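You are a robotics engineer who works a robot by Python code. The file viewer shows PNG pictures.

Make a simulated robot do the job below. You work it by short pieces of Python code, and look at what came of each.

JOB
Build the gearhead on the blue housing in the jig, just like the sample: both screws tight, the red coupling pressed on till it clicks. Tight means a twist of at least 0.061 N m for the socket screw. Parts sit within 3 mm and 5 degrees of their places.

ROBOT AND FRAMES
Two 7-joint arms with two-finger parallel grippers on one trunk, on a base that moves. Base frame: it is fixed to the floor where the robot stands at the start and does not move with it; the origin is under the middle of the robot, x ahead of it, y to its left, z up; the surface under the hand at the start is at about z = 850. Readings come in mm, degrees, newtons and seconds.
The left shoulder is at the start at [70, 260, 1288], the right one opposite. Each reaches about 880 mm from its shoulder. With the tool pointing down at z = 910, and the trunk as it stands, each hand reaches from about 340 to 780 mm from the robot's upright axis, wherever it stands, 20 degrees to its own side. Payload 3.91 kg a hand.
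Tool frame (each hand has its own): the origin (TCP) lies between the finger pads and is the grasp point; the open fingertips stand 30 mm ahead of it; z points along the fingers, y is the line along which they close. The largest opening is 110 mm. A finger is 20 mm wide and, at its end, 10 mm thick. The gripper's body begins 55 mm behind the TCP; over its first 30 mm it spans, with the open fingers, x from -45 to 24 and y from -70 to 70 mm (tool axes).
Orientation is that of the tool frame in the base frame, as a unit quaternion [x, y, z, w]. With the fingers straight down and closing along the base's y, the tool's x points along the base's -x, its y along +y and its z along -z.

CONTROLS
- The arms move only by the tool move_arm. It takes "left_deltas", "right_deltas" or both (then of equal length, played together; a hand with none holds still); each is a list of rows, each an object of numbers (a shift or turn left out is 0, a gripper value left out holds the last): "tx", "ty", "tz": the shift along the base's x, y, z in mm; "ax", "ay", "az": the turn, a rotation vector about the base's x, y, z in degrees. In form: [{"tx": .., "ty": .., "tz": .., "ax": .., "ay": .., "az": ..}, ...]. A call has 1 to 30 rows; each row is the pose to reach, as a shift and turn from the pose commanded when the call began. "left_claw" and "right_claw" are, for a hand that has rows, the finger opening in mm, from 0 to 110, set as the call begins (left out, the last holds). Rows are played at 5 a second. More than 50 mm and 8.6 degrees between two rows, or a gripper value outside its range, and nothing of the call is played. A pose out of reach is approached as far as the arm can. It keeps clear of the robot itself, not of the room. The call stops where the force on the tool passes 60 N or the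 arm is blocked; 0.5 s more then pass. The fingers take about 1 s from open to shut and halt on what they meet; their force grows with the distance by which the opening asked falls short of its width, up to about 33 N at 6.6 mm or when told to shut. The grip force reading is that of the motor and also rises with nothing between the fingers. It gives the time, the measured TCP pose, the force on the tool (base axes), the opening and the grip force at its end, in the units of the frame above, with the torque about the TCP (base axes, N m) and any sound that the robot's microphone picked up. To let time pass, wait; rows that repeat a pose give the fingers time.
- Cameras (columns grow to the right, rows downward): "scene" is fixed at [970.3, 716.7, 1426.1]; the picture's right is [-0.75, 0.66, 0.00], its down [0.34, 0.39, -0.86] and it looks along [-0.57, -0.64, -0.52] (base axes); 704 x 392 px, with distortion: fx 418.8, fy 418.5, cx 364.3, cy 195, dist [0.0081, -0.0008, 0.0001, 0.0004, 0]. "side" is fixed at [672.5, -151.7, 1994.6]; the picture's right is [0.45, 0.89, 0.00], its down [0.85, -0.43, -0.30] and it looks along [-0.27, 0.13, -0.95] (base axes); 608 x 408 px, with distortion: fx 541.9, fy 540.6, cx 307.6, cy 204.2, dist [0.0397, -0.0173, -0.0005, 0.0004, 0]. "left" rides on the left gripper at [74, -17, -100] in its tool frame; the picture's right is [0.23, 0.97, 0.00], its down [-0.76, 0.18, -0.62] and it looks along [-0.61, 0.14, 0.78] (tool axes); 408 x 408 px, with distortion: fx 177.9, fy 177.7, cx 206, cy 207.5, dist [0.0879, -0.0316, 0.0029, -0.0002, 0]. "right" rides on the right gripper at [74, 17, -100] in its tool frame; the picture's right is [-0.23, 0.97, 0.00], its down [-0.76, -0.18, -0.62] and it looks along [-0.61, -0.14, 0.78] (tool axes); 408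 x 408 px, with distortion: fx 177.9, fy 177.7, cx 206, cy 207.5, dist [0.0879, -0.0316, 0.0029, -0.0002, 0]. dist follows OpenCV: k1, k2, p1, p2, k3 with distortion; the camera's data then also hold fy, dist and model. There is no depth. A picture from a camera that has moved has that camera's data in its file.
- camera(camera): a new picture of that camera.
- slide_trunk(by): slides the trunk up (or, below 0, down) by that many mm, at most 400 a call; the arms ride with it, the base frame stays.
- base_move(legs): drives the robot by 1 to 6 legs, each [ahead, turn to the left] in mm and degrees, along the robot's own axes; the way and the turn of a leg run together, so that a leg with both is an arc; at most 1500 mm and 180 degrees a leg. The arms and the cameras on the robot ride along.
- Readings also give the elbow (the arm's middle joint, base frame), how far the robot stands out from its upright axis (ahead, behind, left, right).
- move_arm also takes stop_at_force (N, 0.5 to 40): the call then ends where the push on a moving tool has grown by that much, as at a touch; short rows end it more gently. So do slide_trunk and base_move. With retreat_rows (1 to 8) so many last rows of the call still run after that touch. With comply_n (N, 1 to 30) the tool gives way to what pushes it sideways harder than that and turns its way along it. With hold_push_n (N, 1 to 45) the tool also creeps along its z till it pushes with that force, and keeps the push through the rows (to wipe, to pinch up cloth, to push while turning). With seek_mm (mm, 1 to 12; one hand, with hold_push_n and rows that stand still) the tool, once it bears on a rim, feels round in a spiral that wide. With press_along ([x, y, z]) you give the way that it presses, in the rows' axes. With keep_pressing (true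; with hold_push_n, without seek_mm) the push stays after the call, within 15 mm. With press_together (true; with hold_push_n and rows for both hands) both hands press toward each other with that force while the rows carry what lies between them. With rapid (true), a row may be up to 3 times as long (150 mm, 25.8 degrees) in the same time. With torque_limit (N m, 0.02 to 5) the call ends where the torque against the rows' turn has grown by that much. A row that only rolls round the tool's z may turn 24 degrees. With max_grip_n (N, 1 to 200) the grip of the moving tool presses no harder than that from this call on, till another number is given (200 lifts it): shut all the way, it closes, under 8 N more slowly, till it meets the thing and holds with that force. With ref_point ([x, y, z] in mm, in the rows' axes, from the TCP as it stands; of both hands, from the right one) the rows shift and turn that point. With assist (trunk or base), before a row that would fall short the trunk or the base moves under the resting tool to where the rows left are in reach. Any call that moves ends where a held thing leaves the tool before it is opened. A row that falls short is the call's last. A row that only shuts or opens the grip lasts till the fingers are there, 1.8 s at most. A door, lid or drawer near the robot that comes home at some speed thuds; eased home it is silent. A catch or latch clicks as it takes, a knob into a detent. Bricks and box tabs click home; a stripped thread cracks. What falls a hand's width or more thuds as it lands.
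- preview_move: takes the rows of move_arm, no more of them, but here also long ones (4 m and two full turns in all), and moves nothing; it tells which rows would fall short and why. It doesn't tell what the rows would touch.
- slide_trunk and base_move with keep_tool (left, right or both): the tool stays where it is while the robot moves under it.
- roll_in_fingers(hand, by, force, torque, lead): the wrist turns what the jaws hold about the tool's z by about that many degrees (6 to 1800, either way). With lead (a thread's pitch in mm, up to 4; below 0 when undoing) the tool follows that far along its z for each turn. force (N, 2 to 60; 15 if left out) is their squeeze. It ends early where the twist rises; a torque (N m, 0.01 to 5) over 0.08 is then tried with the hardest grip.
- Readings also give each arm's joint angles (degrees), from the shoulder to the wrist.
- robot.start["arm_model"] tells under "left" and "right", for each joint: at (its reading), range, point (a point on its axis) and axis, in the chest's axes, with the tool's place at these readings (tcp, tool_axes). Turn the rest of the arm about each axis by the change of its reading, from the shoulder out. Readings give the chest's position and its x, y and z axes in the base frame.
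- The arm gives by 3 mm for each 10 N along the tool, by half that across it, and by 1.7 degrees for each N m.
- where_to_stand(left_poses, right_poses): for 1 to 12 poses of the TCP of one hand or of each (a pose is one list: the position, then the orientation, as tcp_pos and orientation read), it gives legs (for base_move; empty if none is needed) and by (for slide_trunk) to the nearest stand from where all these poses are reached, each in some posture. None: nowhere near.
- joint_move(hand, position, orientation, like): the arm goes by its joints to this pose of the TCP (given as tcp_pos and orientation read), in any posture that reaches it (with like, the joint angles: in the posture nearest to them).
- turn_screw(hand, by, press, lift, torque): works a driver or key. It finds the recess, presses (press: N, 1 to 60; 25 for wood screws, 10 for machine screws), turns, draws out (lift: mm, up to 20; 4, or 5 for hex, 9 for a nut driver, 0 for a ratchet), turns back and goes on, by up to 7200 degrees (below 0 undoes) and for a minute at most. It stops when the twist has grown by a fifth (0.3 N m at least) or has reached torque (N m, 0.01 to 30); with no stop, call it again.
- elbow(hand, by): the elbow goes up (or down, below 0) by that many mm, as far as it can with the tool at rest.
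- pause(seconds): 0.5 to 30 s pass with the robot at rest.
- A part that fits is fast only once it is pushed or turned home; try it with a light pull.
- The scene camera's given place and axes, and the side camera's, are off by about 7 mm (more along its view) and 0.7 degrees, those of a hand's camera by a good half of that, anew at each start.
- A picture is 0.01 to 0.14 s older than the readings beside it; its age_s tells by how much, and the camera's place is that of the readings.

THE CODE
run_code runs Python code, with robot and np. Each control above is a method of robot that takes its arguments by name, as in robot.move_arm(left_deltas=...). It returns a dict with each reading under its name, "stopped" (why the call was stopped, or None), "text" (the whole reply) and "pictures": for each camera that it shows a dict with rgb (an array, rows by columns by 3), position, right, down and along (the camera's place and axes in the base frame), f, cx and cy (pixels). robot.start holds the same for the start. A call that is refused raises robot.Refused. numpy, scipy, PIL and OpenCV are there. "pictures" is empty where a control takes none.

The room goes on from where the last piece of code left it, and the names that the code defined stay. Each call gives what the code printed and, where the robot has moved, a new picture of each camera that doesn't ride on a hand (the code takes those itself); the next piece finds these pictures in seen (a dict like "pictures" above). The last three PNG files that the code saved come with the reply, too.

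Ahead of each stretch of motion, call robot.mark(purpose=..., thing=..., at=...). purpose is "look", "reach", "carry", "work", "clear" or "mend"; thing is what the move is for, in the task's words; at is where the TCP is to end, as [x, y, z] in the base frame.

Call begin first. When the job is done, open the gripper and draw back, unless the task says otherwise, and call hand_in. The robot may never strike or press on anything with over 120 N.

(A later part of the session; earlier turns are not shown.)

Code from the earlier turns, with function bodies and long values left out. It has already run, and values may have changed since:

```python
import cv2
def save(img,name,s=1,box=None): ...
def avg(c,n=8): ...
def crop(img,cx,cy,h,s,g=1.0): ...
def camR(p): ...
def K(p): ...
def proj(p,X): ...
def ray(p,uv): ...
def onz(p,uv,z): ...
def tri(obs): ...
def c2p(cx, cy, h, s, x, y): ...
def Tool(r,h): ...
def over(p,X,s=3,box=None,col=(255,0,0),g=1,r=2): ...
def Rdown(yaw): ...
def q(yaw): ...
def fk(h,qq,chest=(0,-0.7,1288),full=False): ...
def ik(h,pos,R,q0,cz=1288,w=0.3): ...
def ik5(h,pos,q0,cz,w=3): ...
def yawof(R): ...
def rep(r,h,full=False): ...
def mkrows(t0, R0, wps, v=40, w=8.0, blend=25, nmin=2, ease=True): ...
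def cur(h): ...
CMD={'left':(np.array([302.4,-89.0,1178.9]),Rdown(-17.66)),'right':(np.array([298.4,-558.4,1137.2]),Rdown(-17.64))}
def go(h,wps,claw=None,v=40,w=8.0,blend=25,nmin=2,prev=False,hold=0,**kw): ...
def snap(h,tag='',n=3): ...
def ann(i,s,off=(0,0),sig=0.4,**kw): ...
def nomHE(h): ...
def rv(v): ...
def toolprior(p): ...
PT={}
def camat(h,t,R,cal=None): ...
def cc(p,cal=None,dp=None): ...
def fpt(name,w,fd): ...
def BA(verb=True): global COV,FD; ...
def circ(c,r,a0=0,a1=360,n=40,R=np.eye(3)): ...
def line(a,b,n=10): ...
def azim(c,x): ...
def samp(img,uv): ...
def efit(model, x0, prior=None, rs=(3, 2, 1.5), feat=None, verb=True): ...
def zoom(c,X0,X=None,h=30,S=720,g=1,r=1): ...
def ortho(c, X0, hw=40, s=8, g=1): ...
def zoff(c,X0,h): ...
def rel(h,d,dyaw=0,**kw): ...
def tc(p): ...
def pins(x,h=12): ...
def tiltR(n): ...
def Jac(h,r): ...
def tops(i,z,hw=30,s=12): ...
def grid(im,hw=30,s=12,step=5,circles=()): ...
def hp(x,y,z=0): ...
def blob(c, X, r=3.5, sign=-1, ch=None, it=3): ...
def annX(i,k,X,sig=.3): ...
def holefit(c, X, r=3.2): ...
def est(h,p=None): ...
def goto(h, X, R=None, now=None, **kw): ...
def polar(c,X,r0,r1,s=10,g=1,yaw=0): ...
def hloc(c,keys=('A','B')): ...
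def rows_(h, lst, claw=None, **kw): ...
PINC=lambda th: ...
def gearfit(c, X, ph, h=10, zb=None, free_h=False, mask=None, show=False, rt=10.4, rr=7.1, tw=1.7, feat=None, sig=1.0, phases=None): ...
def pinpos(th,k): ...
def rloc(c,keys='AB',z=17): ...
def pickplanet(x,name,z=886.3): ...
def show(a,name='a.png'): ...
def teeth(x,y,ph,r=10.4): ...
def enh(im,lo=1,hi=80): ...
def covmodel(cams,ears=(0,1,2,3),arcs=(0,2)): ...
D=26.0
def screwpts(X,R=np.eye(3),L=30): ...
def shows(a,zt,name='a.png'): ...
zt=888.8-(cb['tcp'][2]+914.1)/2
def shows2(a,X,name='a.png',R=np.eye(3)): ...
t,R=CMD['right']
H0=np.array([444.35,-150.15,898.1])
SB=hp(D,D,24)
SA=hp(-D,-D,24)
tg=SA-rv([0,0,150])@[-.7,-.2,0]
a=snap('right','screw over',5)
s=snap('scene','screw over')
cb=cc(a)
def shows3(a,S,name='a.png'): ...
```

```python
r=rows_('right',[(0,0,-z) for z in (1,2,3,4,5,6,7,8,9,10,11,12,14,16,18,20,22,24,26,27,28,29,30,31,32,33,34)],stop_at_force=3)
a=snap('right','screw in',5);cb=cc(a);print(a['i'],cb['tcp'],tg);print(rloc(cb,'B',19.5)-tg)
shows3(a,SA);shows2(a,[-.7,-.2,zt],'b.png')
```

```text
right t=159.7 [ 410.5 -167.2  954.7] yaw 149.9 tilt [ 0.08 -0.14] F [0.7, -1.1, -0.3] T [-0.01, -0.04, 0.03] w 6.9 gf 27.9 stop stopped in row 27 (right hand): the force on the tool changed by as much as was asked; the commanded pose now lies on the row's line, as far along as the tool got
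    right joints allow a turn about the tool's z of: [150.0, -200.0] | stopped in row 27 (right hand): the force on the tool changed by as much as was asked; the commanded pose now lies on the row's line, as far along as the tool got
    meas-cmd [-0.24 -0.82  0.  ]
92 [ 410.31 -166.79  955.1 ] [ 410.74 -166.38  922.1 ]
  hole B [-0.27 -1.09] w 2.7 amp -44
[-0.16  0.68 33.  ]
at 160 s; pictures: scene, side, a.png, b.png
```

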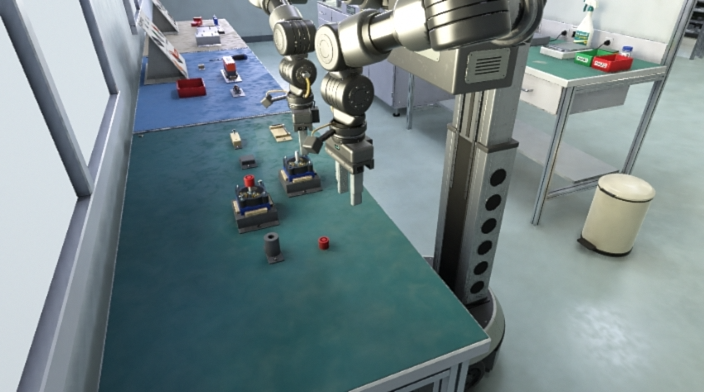

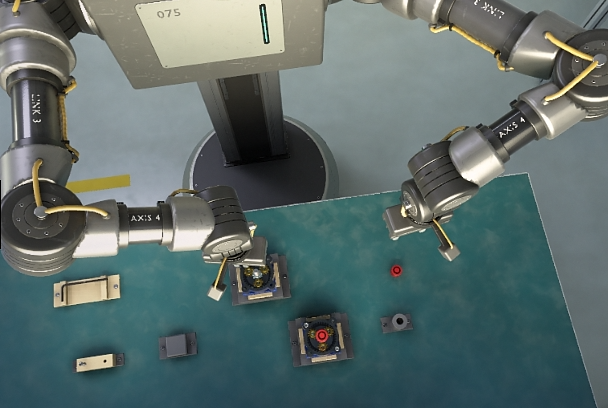

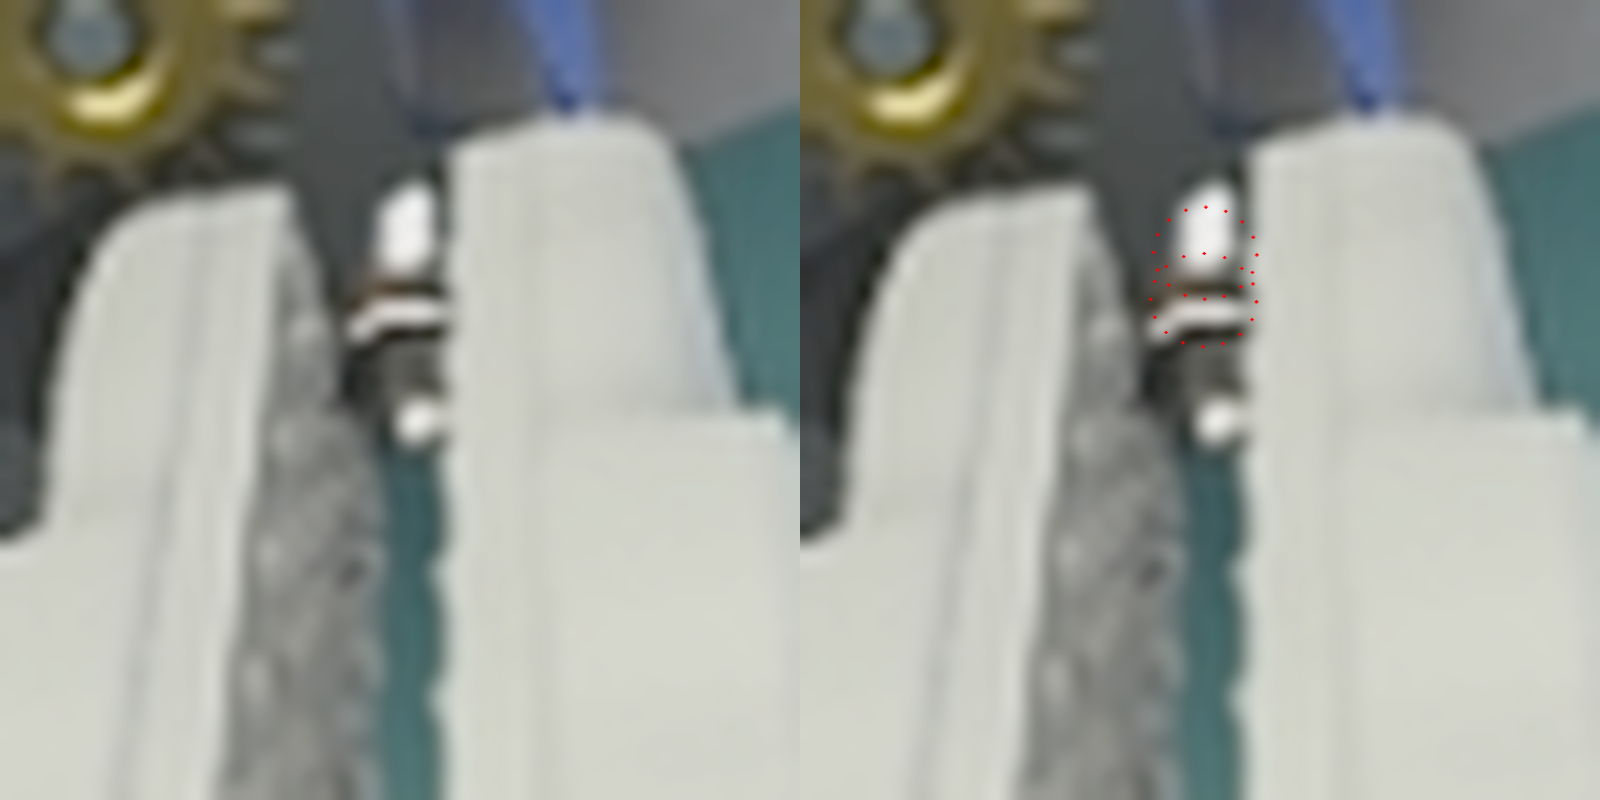

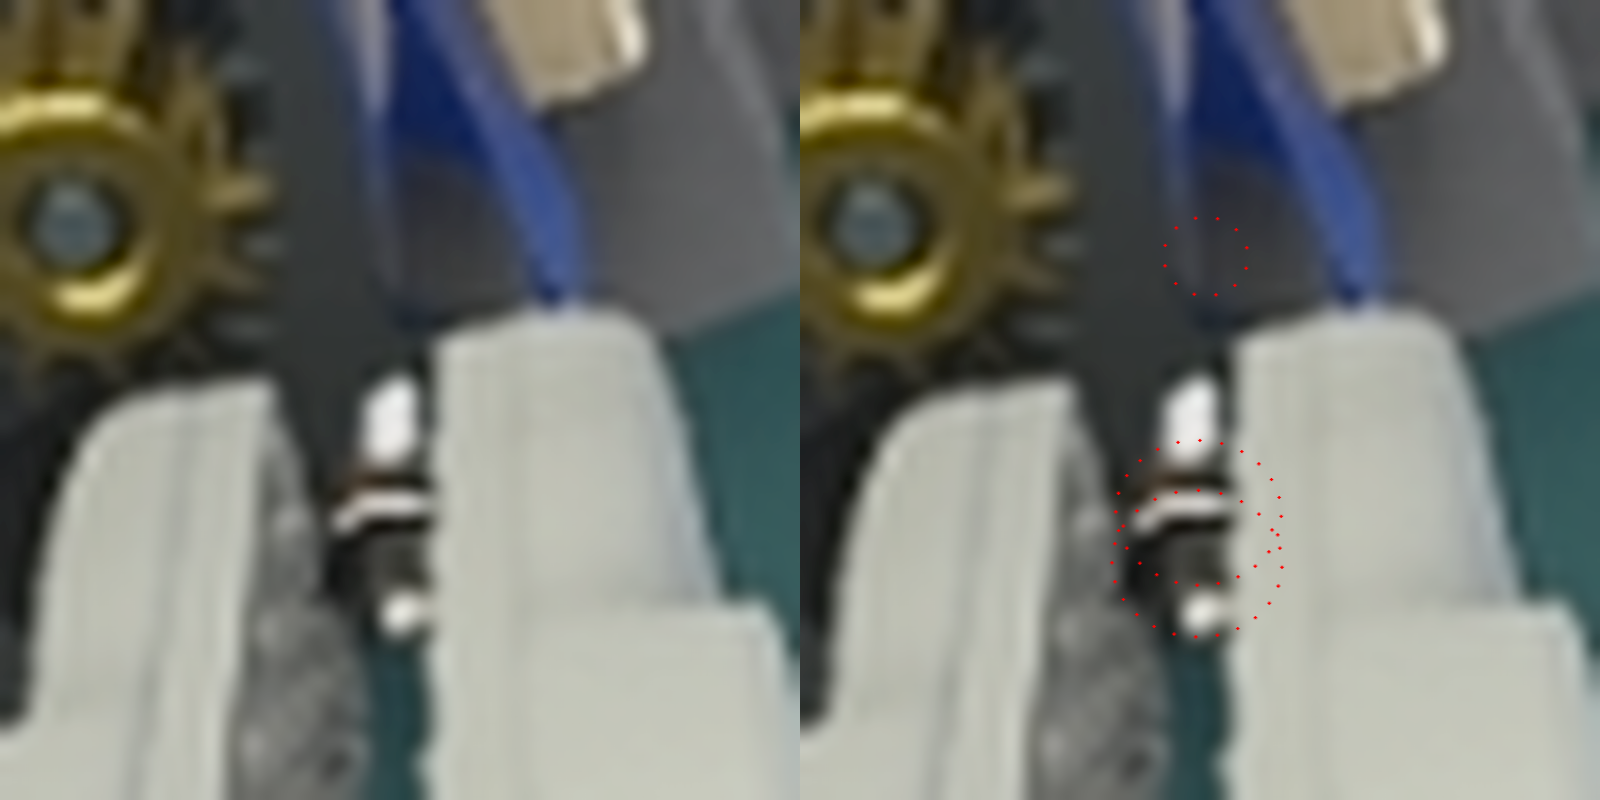

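```python
robot.mark(purpose='work',thing='first socket screw',at=[SA[0],SA[1],953])
r=rep(robot.roll_in_fingers(hand='right',by=720,force=15,torque=0.08,lead=0.8),'right')
a=snap('right','screw rolled',5);cb=cc(a);print(a['i'],cb['tcp']);print(rloc(cb,'B',19.5)-SA)
def shows4(a,S,zs=(929.3,927),name='a.png',off=(0,0)):
    c=cc(a);save(np.hstack([grid(ortho(c,[S[0]+off[0],S[1]+off[1],z],12,25,.6),12,25,2,[(0,0,rr)]) for z,rr in [(z,4.25) for z in zs]+[(917.6,2.75)]]),name)
shows4(a,SA)
```

```text
right t=188.2 [ 412.8 -168.2  953.4] yaw 149.7 tilt [ 0.41 -0.23] F [0.1, 0.0, -0.1] T [0.04, 0.0, 0.0] w 13.9 gf 0.1 stop None
    left_mean force: [0.1, -0.13, 0.04] | right_mean force: [-0.32, -0.63, 0.01] | fingers rolled: 720.0 | strokes: 6
93 [ 411.27 -167.91  953.07]
  hole B [ 0.05 -1.12] w 2.8 amp -42
[-0.22 -0.23 30.97]
at 188 s; pictures: scene, side, a.png
```

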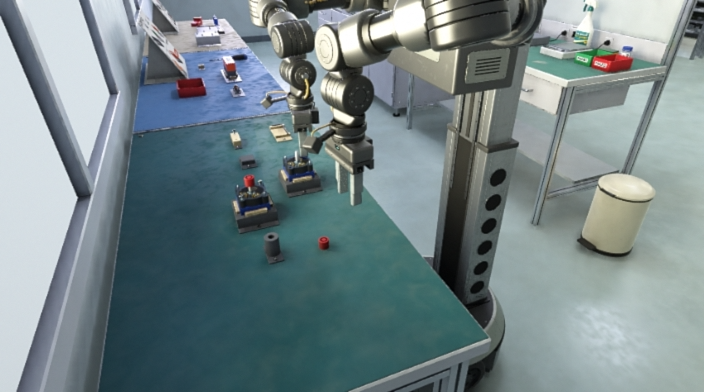

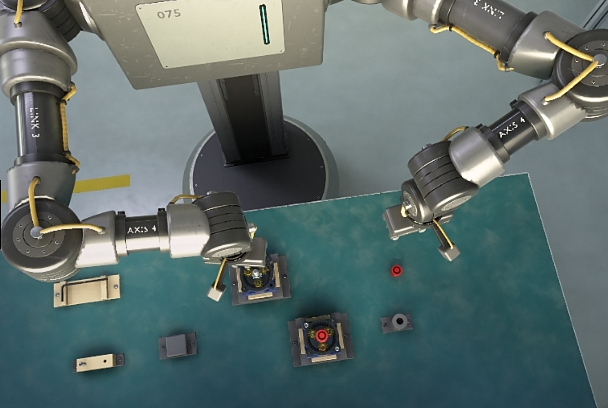

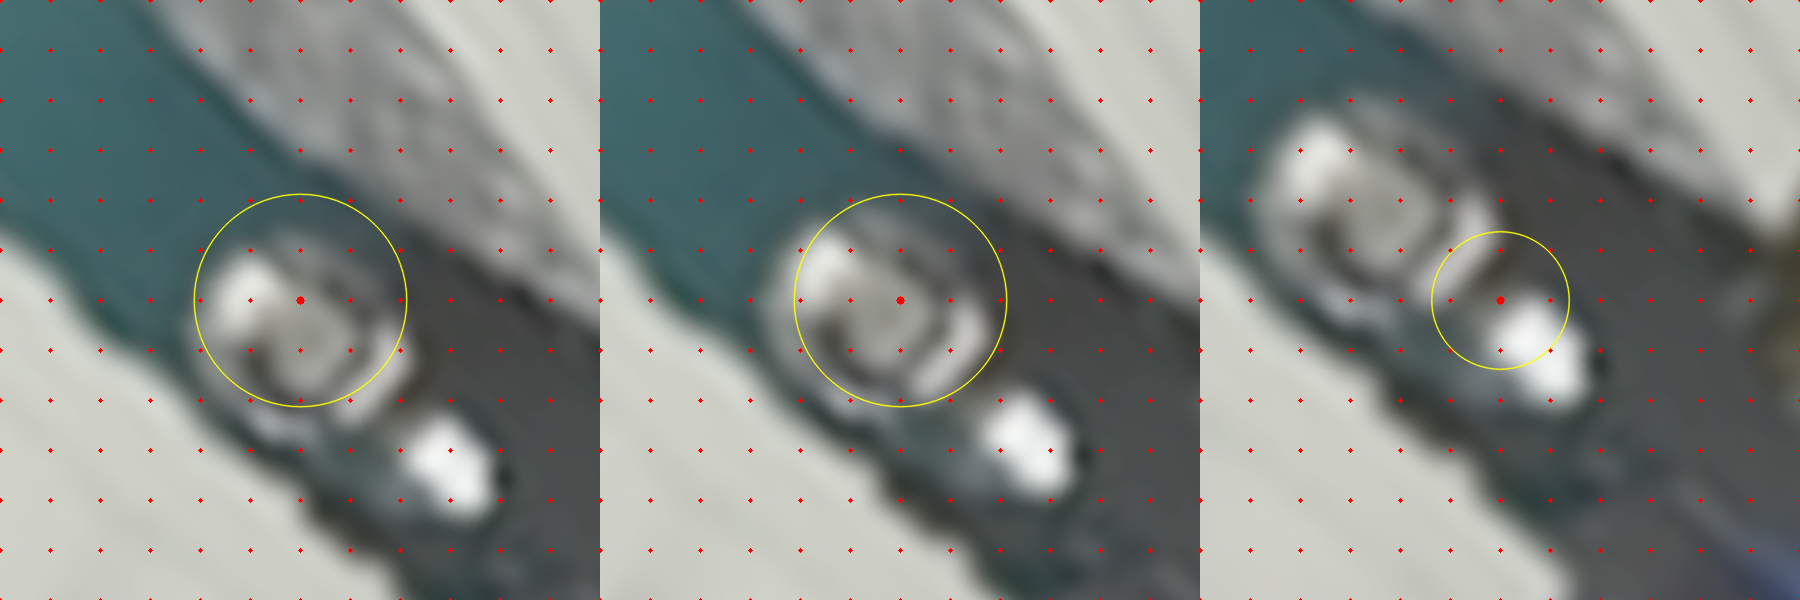

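```python
def vplane(c,S,hw=10,z0=908,z1=940,s=25,g=.6):
    # picture resampled on the upright plane through S that faces the camera
    d=c['position'][:2]-S[:2];d/=np.linalg.norm(d);e=np.array([-d[1],d[0]])
    a=(np.arange(int(2*hw*s))+.5)/s-hw;z=z1-(np.arange(int((z1-z0)*s))+.5)/s;aa,zz=np.meshgrid(a,z)
    uv=proj(c,np.c_[S[0]+aa.ravel()*e[0],S[1]+aa.ravel()*e[1],zz.ravel()]).reshape(*aa.shape,2).astype(np.float32)
    im=(255*(cv2.remap(c['rgb'],uv[...,0],uv[...,1],cv2.INTER_LANCZOS4)/255.)**g).astype(np.uint8);im[::2*s,::10]=(255,0,0);im[::10,int(hw*s)]=(255,0,0);return im
def hoff(c,k='B'):
    X0=hp(D,D,19.5) if k=='B' else hp(-D,-D,19.5);return blob(c,X0)[0]-X0
save(np.hstack([vplane(cc(i),SA+hoff(cc(i))) for i in (90,92,93)]+[vplane(cc(8),PT['sscB'])]),'a.png')
print(PT['sscA'],PT['sscB'])
```

```text
[ 579.18 -107.11  927.56] [645.1  -74.11 927.12]
at 188 s; pictures: a.png
```

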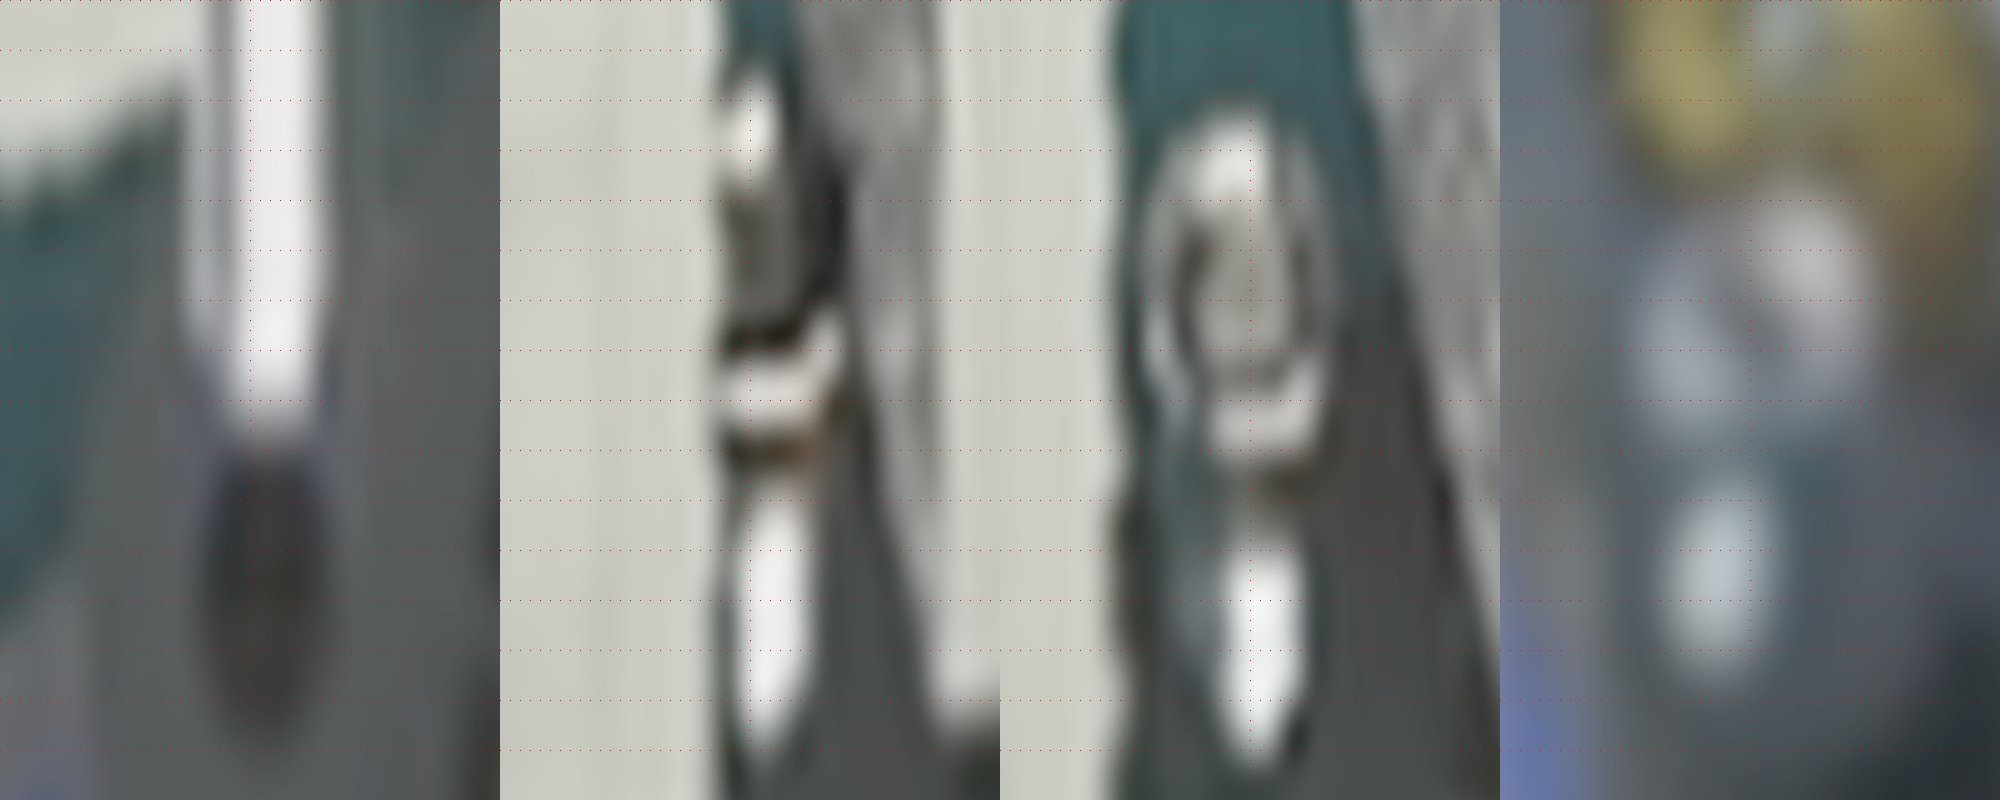

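```python
CMD['right']=(np.array([411.2,-167.0,953.3]),Rdown(149.8))
rel('right',[0,0,1.4],nmin=2)
a=snap('right','screw regrip',5);cb=cc(a);print(a['i'],cb['tcp']);print(rloc(cb,'B',19.5)-SA)
shows(a,928.3-cb['tcp'][2])
```

```text
right t=189.1 [ 411.  -168.7  955.7] yaw 149.7 tilt [ 0.41 -0.23] F [0.1, 0.2, -1.0] T [-0.01, 0.0, 0.0] w 13.9 gf 0.0 stop None
    right joints allow a turn about the tool's z of: [150.0, -200.0]
    meas-cmd [-0.2 -1.7  1. ]
94 [ 411.21 -167.93  955.44]
  hole B [-0.51 -1.8 ] w 2.7 amp -43
[ 0.28  0.43 33.34]
at 189 s; pictures: scene, side, a.png
```

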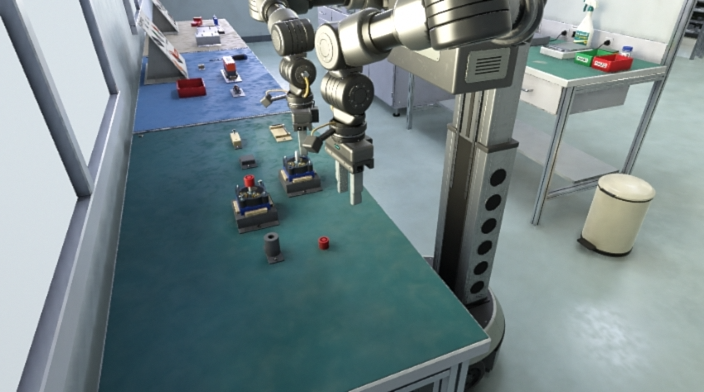

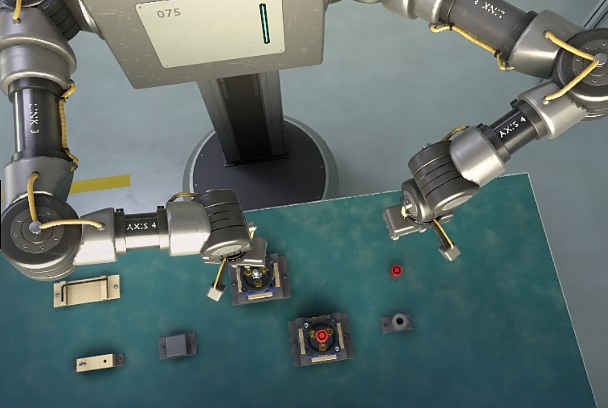

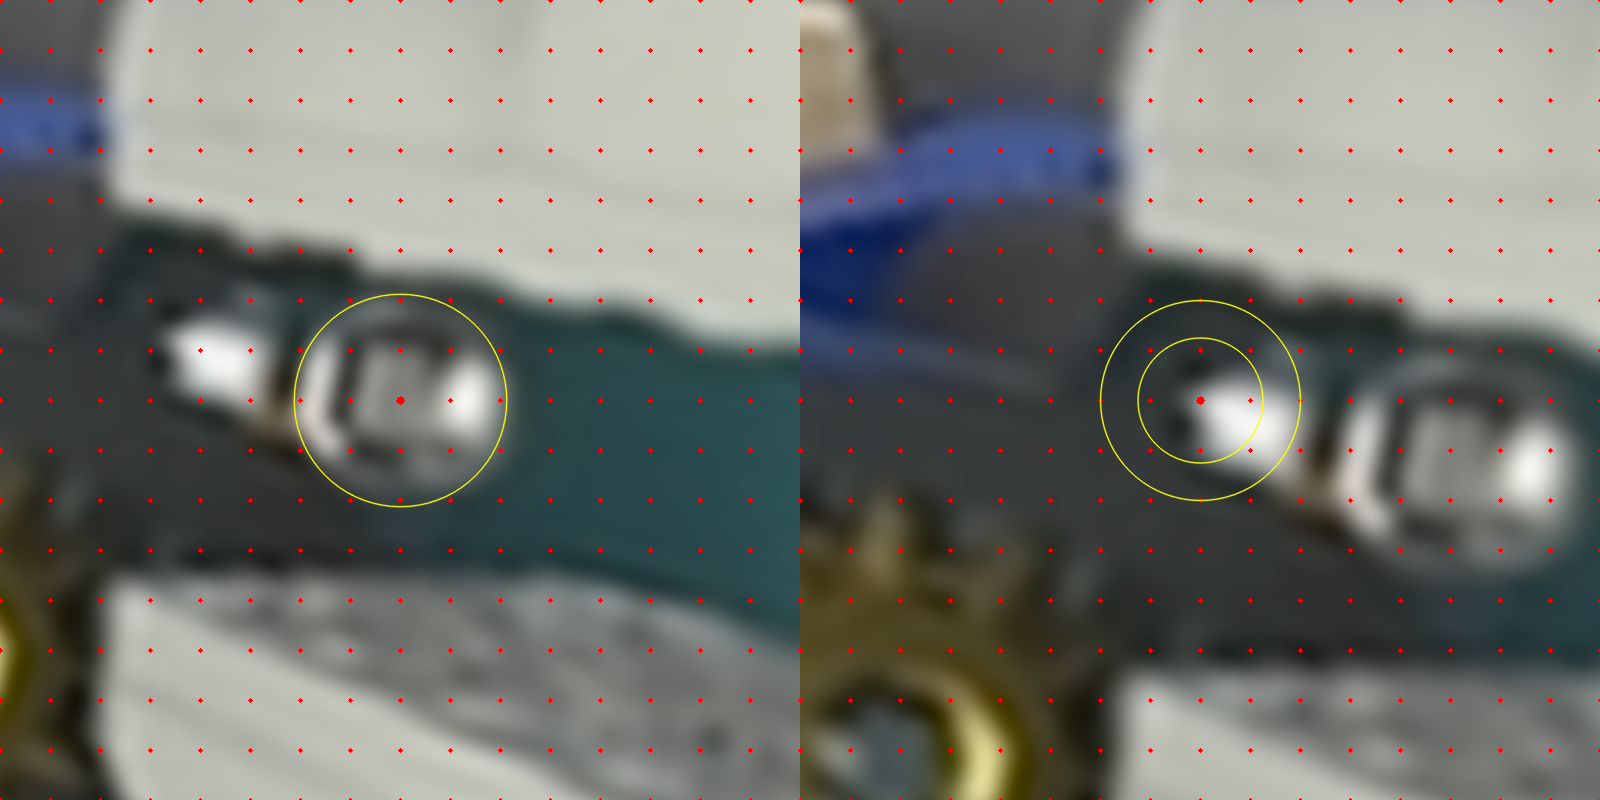

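```python
r=rep(robot.roll_in_fingers(hand='right',by=1080,force=15,torque=0.12,lead=0.8),'right')
a=snap('right','screw rolled',5);cb=cc(a);print(a['i'],cb['tcp']);print({k:v for k,v in r.items() if not k.startswith(('left','right','text','chest'))})
save(np.hstack([vplane(cc(i),SA+hoff(cc(i))) for i in (92,93,94)]+[vplane(cb,SA+[0,-.8,0])]),'a.png')
save(over(cb,None,8,(110,70,310,220),g=.7),'b.png')
```

```text
right t=236.7 [ 413.6 -166.2  953. ] yaw 148.7 tilt [ 0.47 -0.01] F [-0.3, 0.7, 1.2] T [-0.01, 0.01, -0.02] w 14.0 gf 0.1 stop None
    left_mean force: [0.18, 0.04, 0.01] | right_mean force: [0.03, -0.41, 0.59] | fingers rolled: 1080.0 | strokes: 9
95 [ 412.38 -166.33  953.52]
{'stopped': None, 'time': 236.7, 'trunk travel left (down, up)': [-798.0, 142.0], 'robot x, y, heading': [-1.5, -1.5, -17.5], 'stands out': [539.0, 284.0, 576.0, 331.0], 'fingers rolled': 1080.0, 'strokes': 9, 'pictures': {}}
at 237 s; pictures: scene, side, a.png, b.png
```

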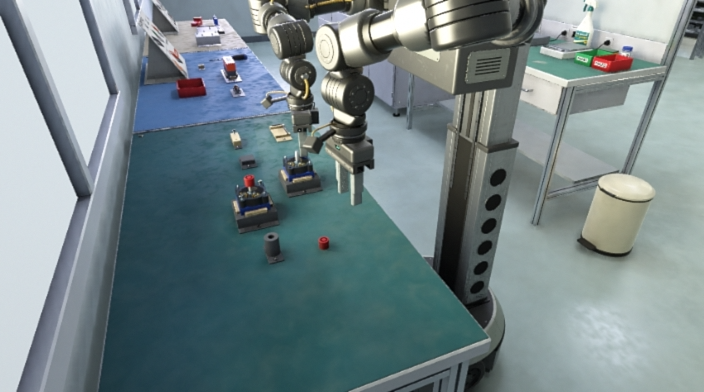

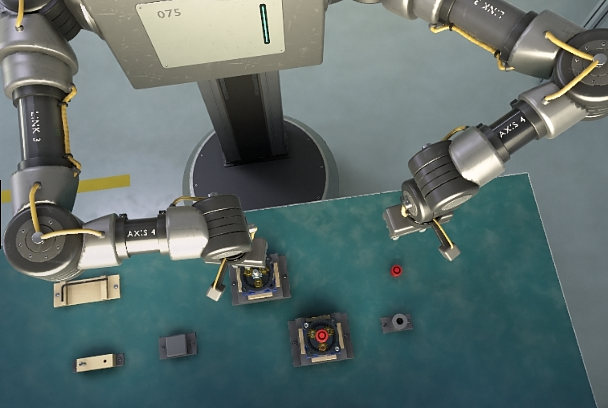

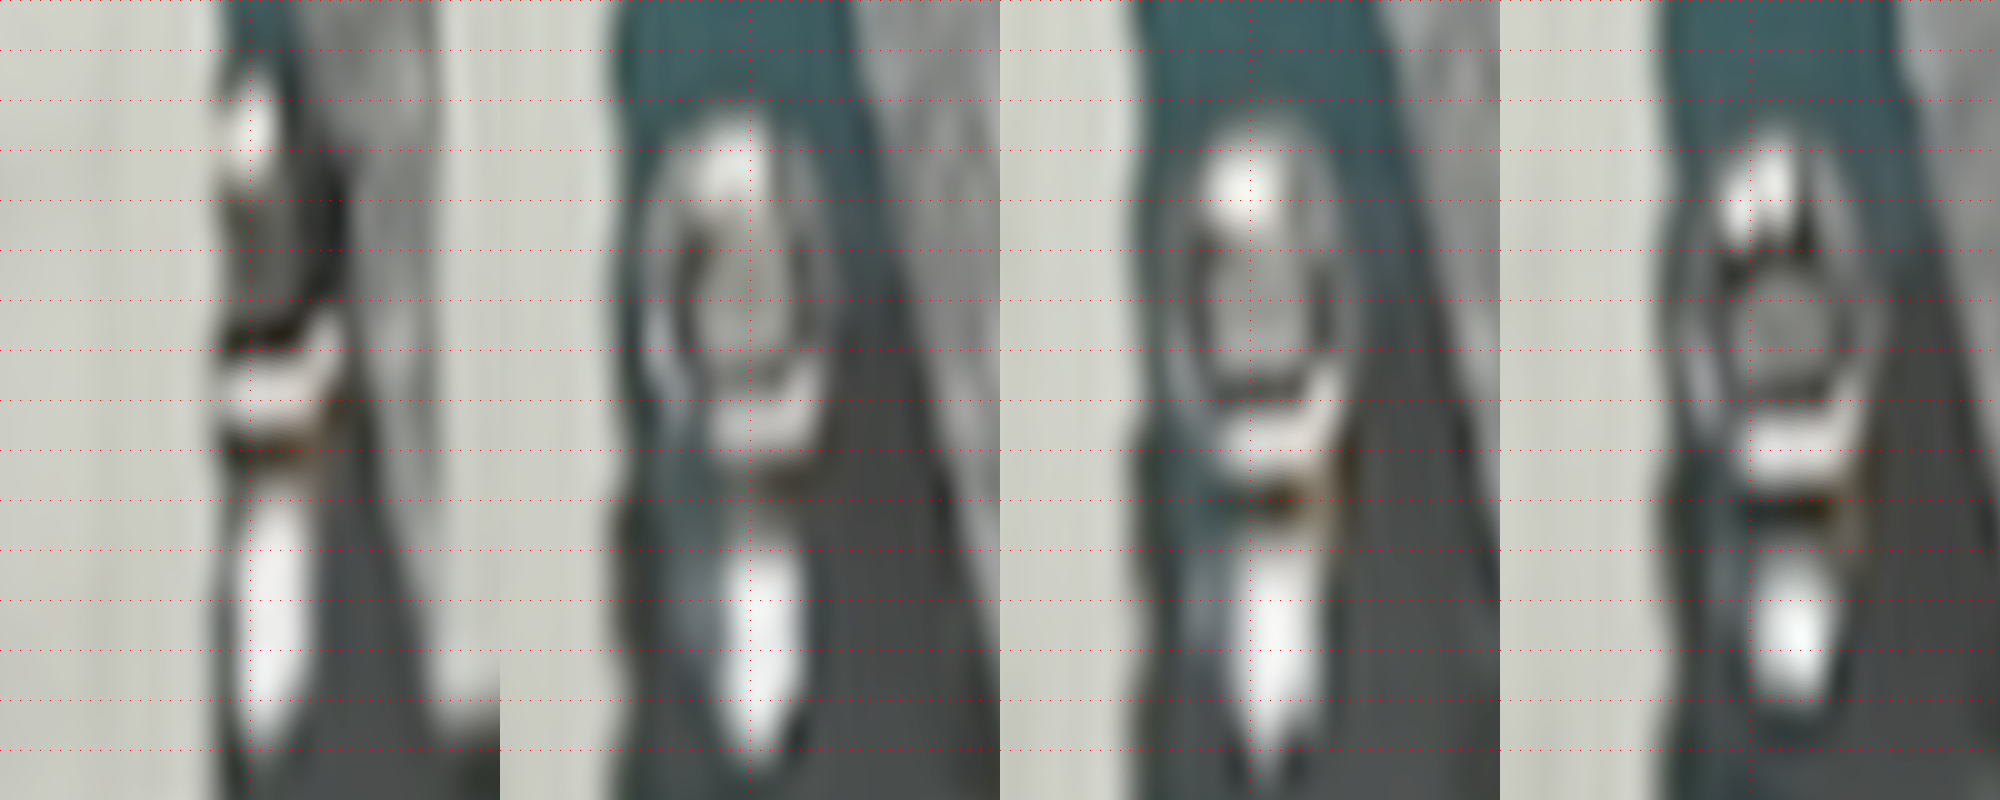

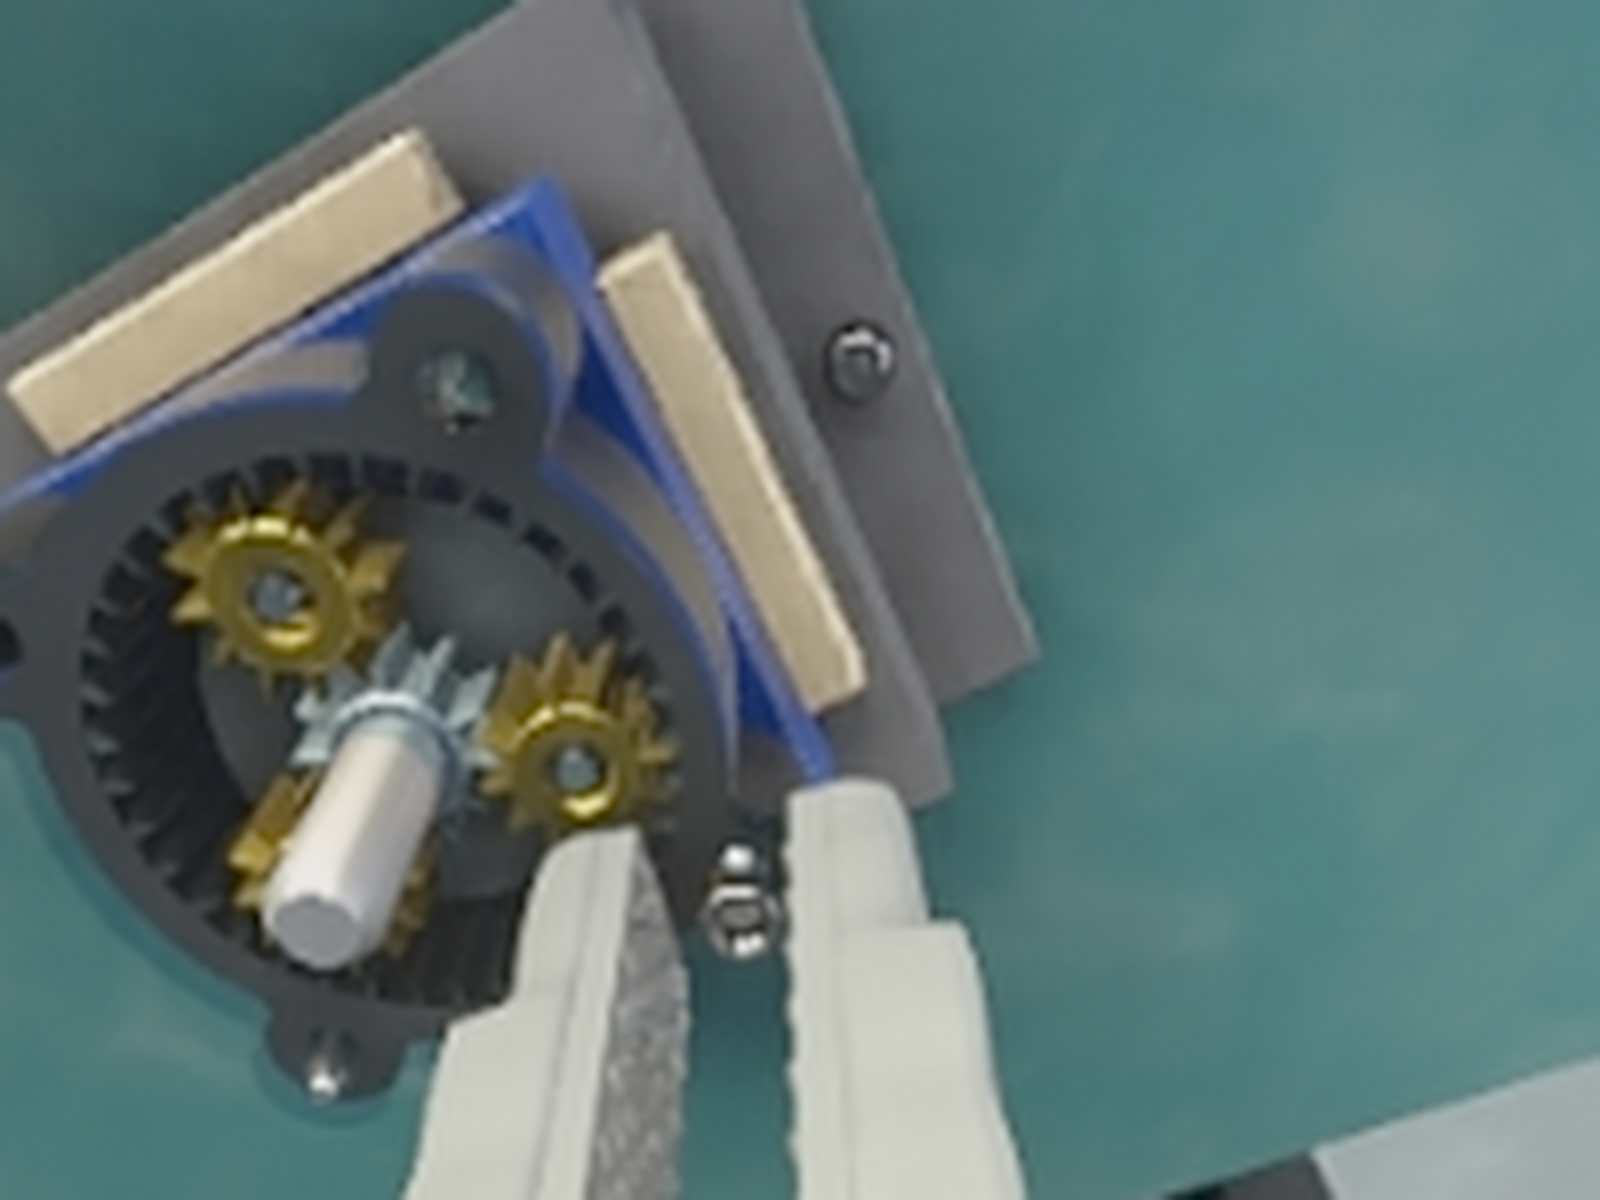

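```python
shows(a,927.5-cb['tcp'][2],'c.png')
CMD['right']=(np.array([411.6,-166.8,953.2]),Rdown(148.7))
rel('right',[-.2,0,1.3],nmin=2)
a=snap('right','screw regrip',5);cb=cc(a);print(a['i'],cb['tcp'])
shows(a,927.5-cb['tcp'][2],'b.png')
r=rep(robot.roll_in_fingers(hand='right',by=600,force=20,torque=0.12,lead=0.8),'right')
a=snap('right','screw rolled',5);cb=cc(a);print(a['i'],cb['tcp'])
save(np.hstack([vplane(cc(i),SA+[0,-.8,0]) for i in (94,95,96,97)]),'a.png')
```

```text
right t=237.5 [ 411.8 -167.1  954.5] yaw 148.8 tilt [ 0.47 -0.01] F [0.5, -0.9, 0.4] T [-0.02, -0.01, 0.02] w 14.0 gf 0.0 stop None
    right joints allow a turn about the tool's z of: [150.0, -200.0]
    meas-cmd [ 0.4 -0.3  0. ]
96 [ 410.43 -167.48  954.37]
right t=257.2 [ 410.4 -166.7  954.8] yaw 181.8 tilt [ 0.35 -0.11] F [0.8, -0.5, -0.8] T [0.01, 0.0, 0.0] w 13.0 gf 0.1 stop the twist at the wrist rose to the torque asked for
    left_mean force: [0.23, 0.26, 0.22] | right_mean force: [0.15, 0.15, 0.29] | fingers rolled: 134.0 | strokes: 5 | stopped: the twist at the wrist rose to the torque asked for
97 [ 410.28 -166.91  954.25]
at 257 s; pictures: scene, side, c.png, b.png, a.png
```

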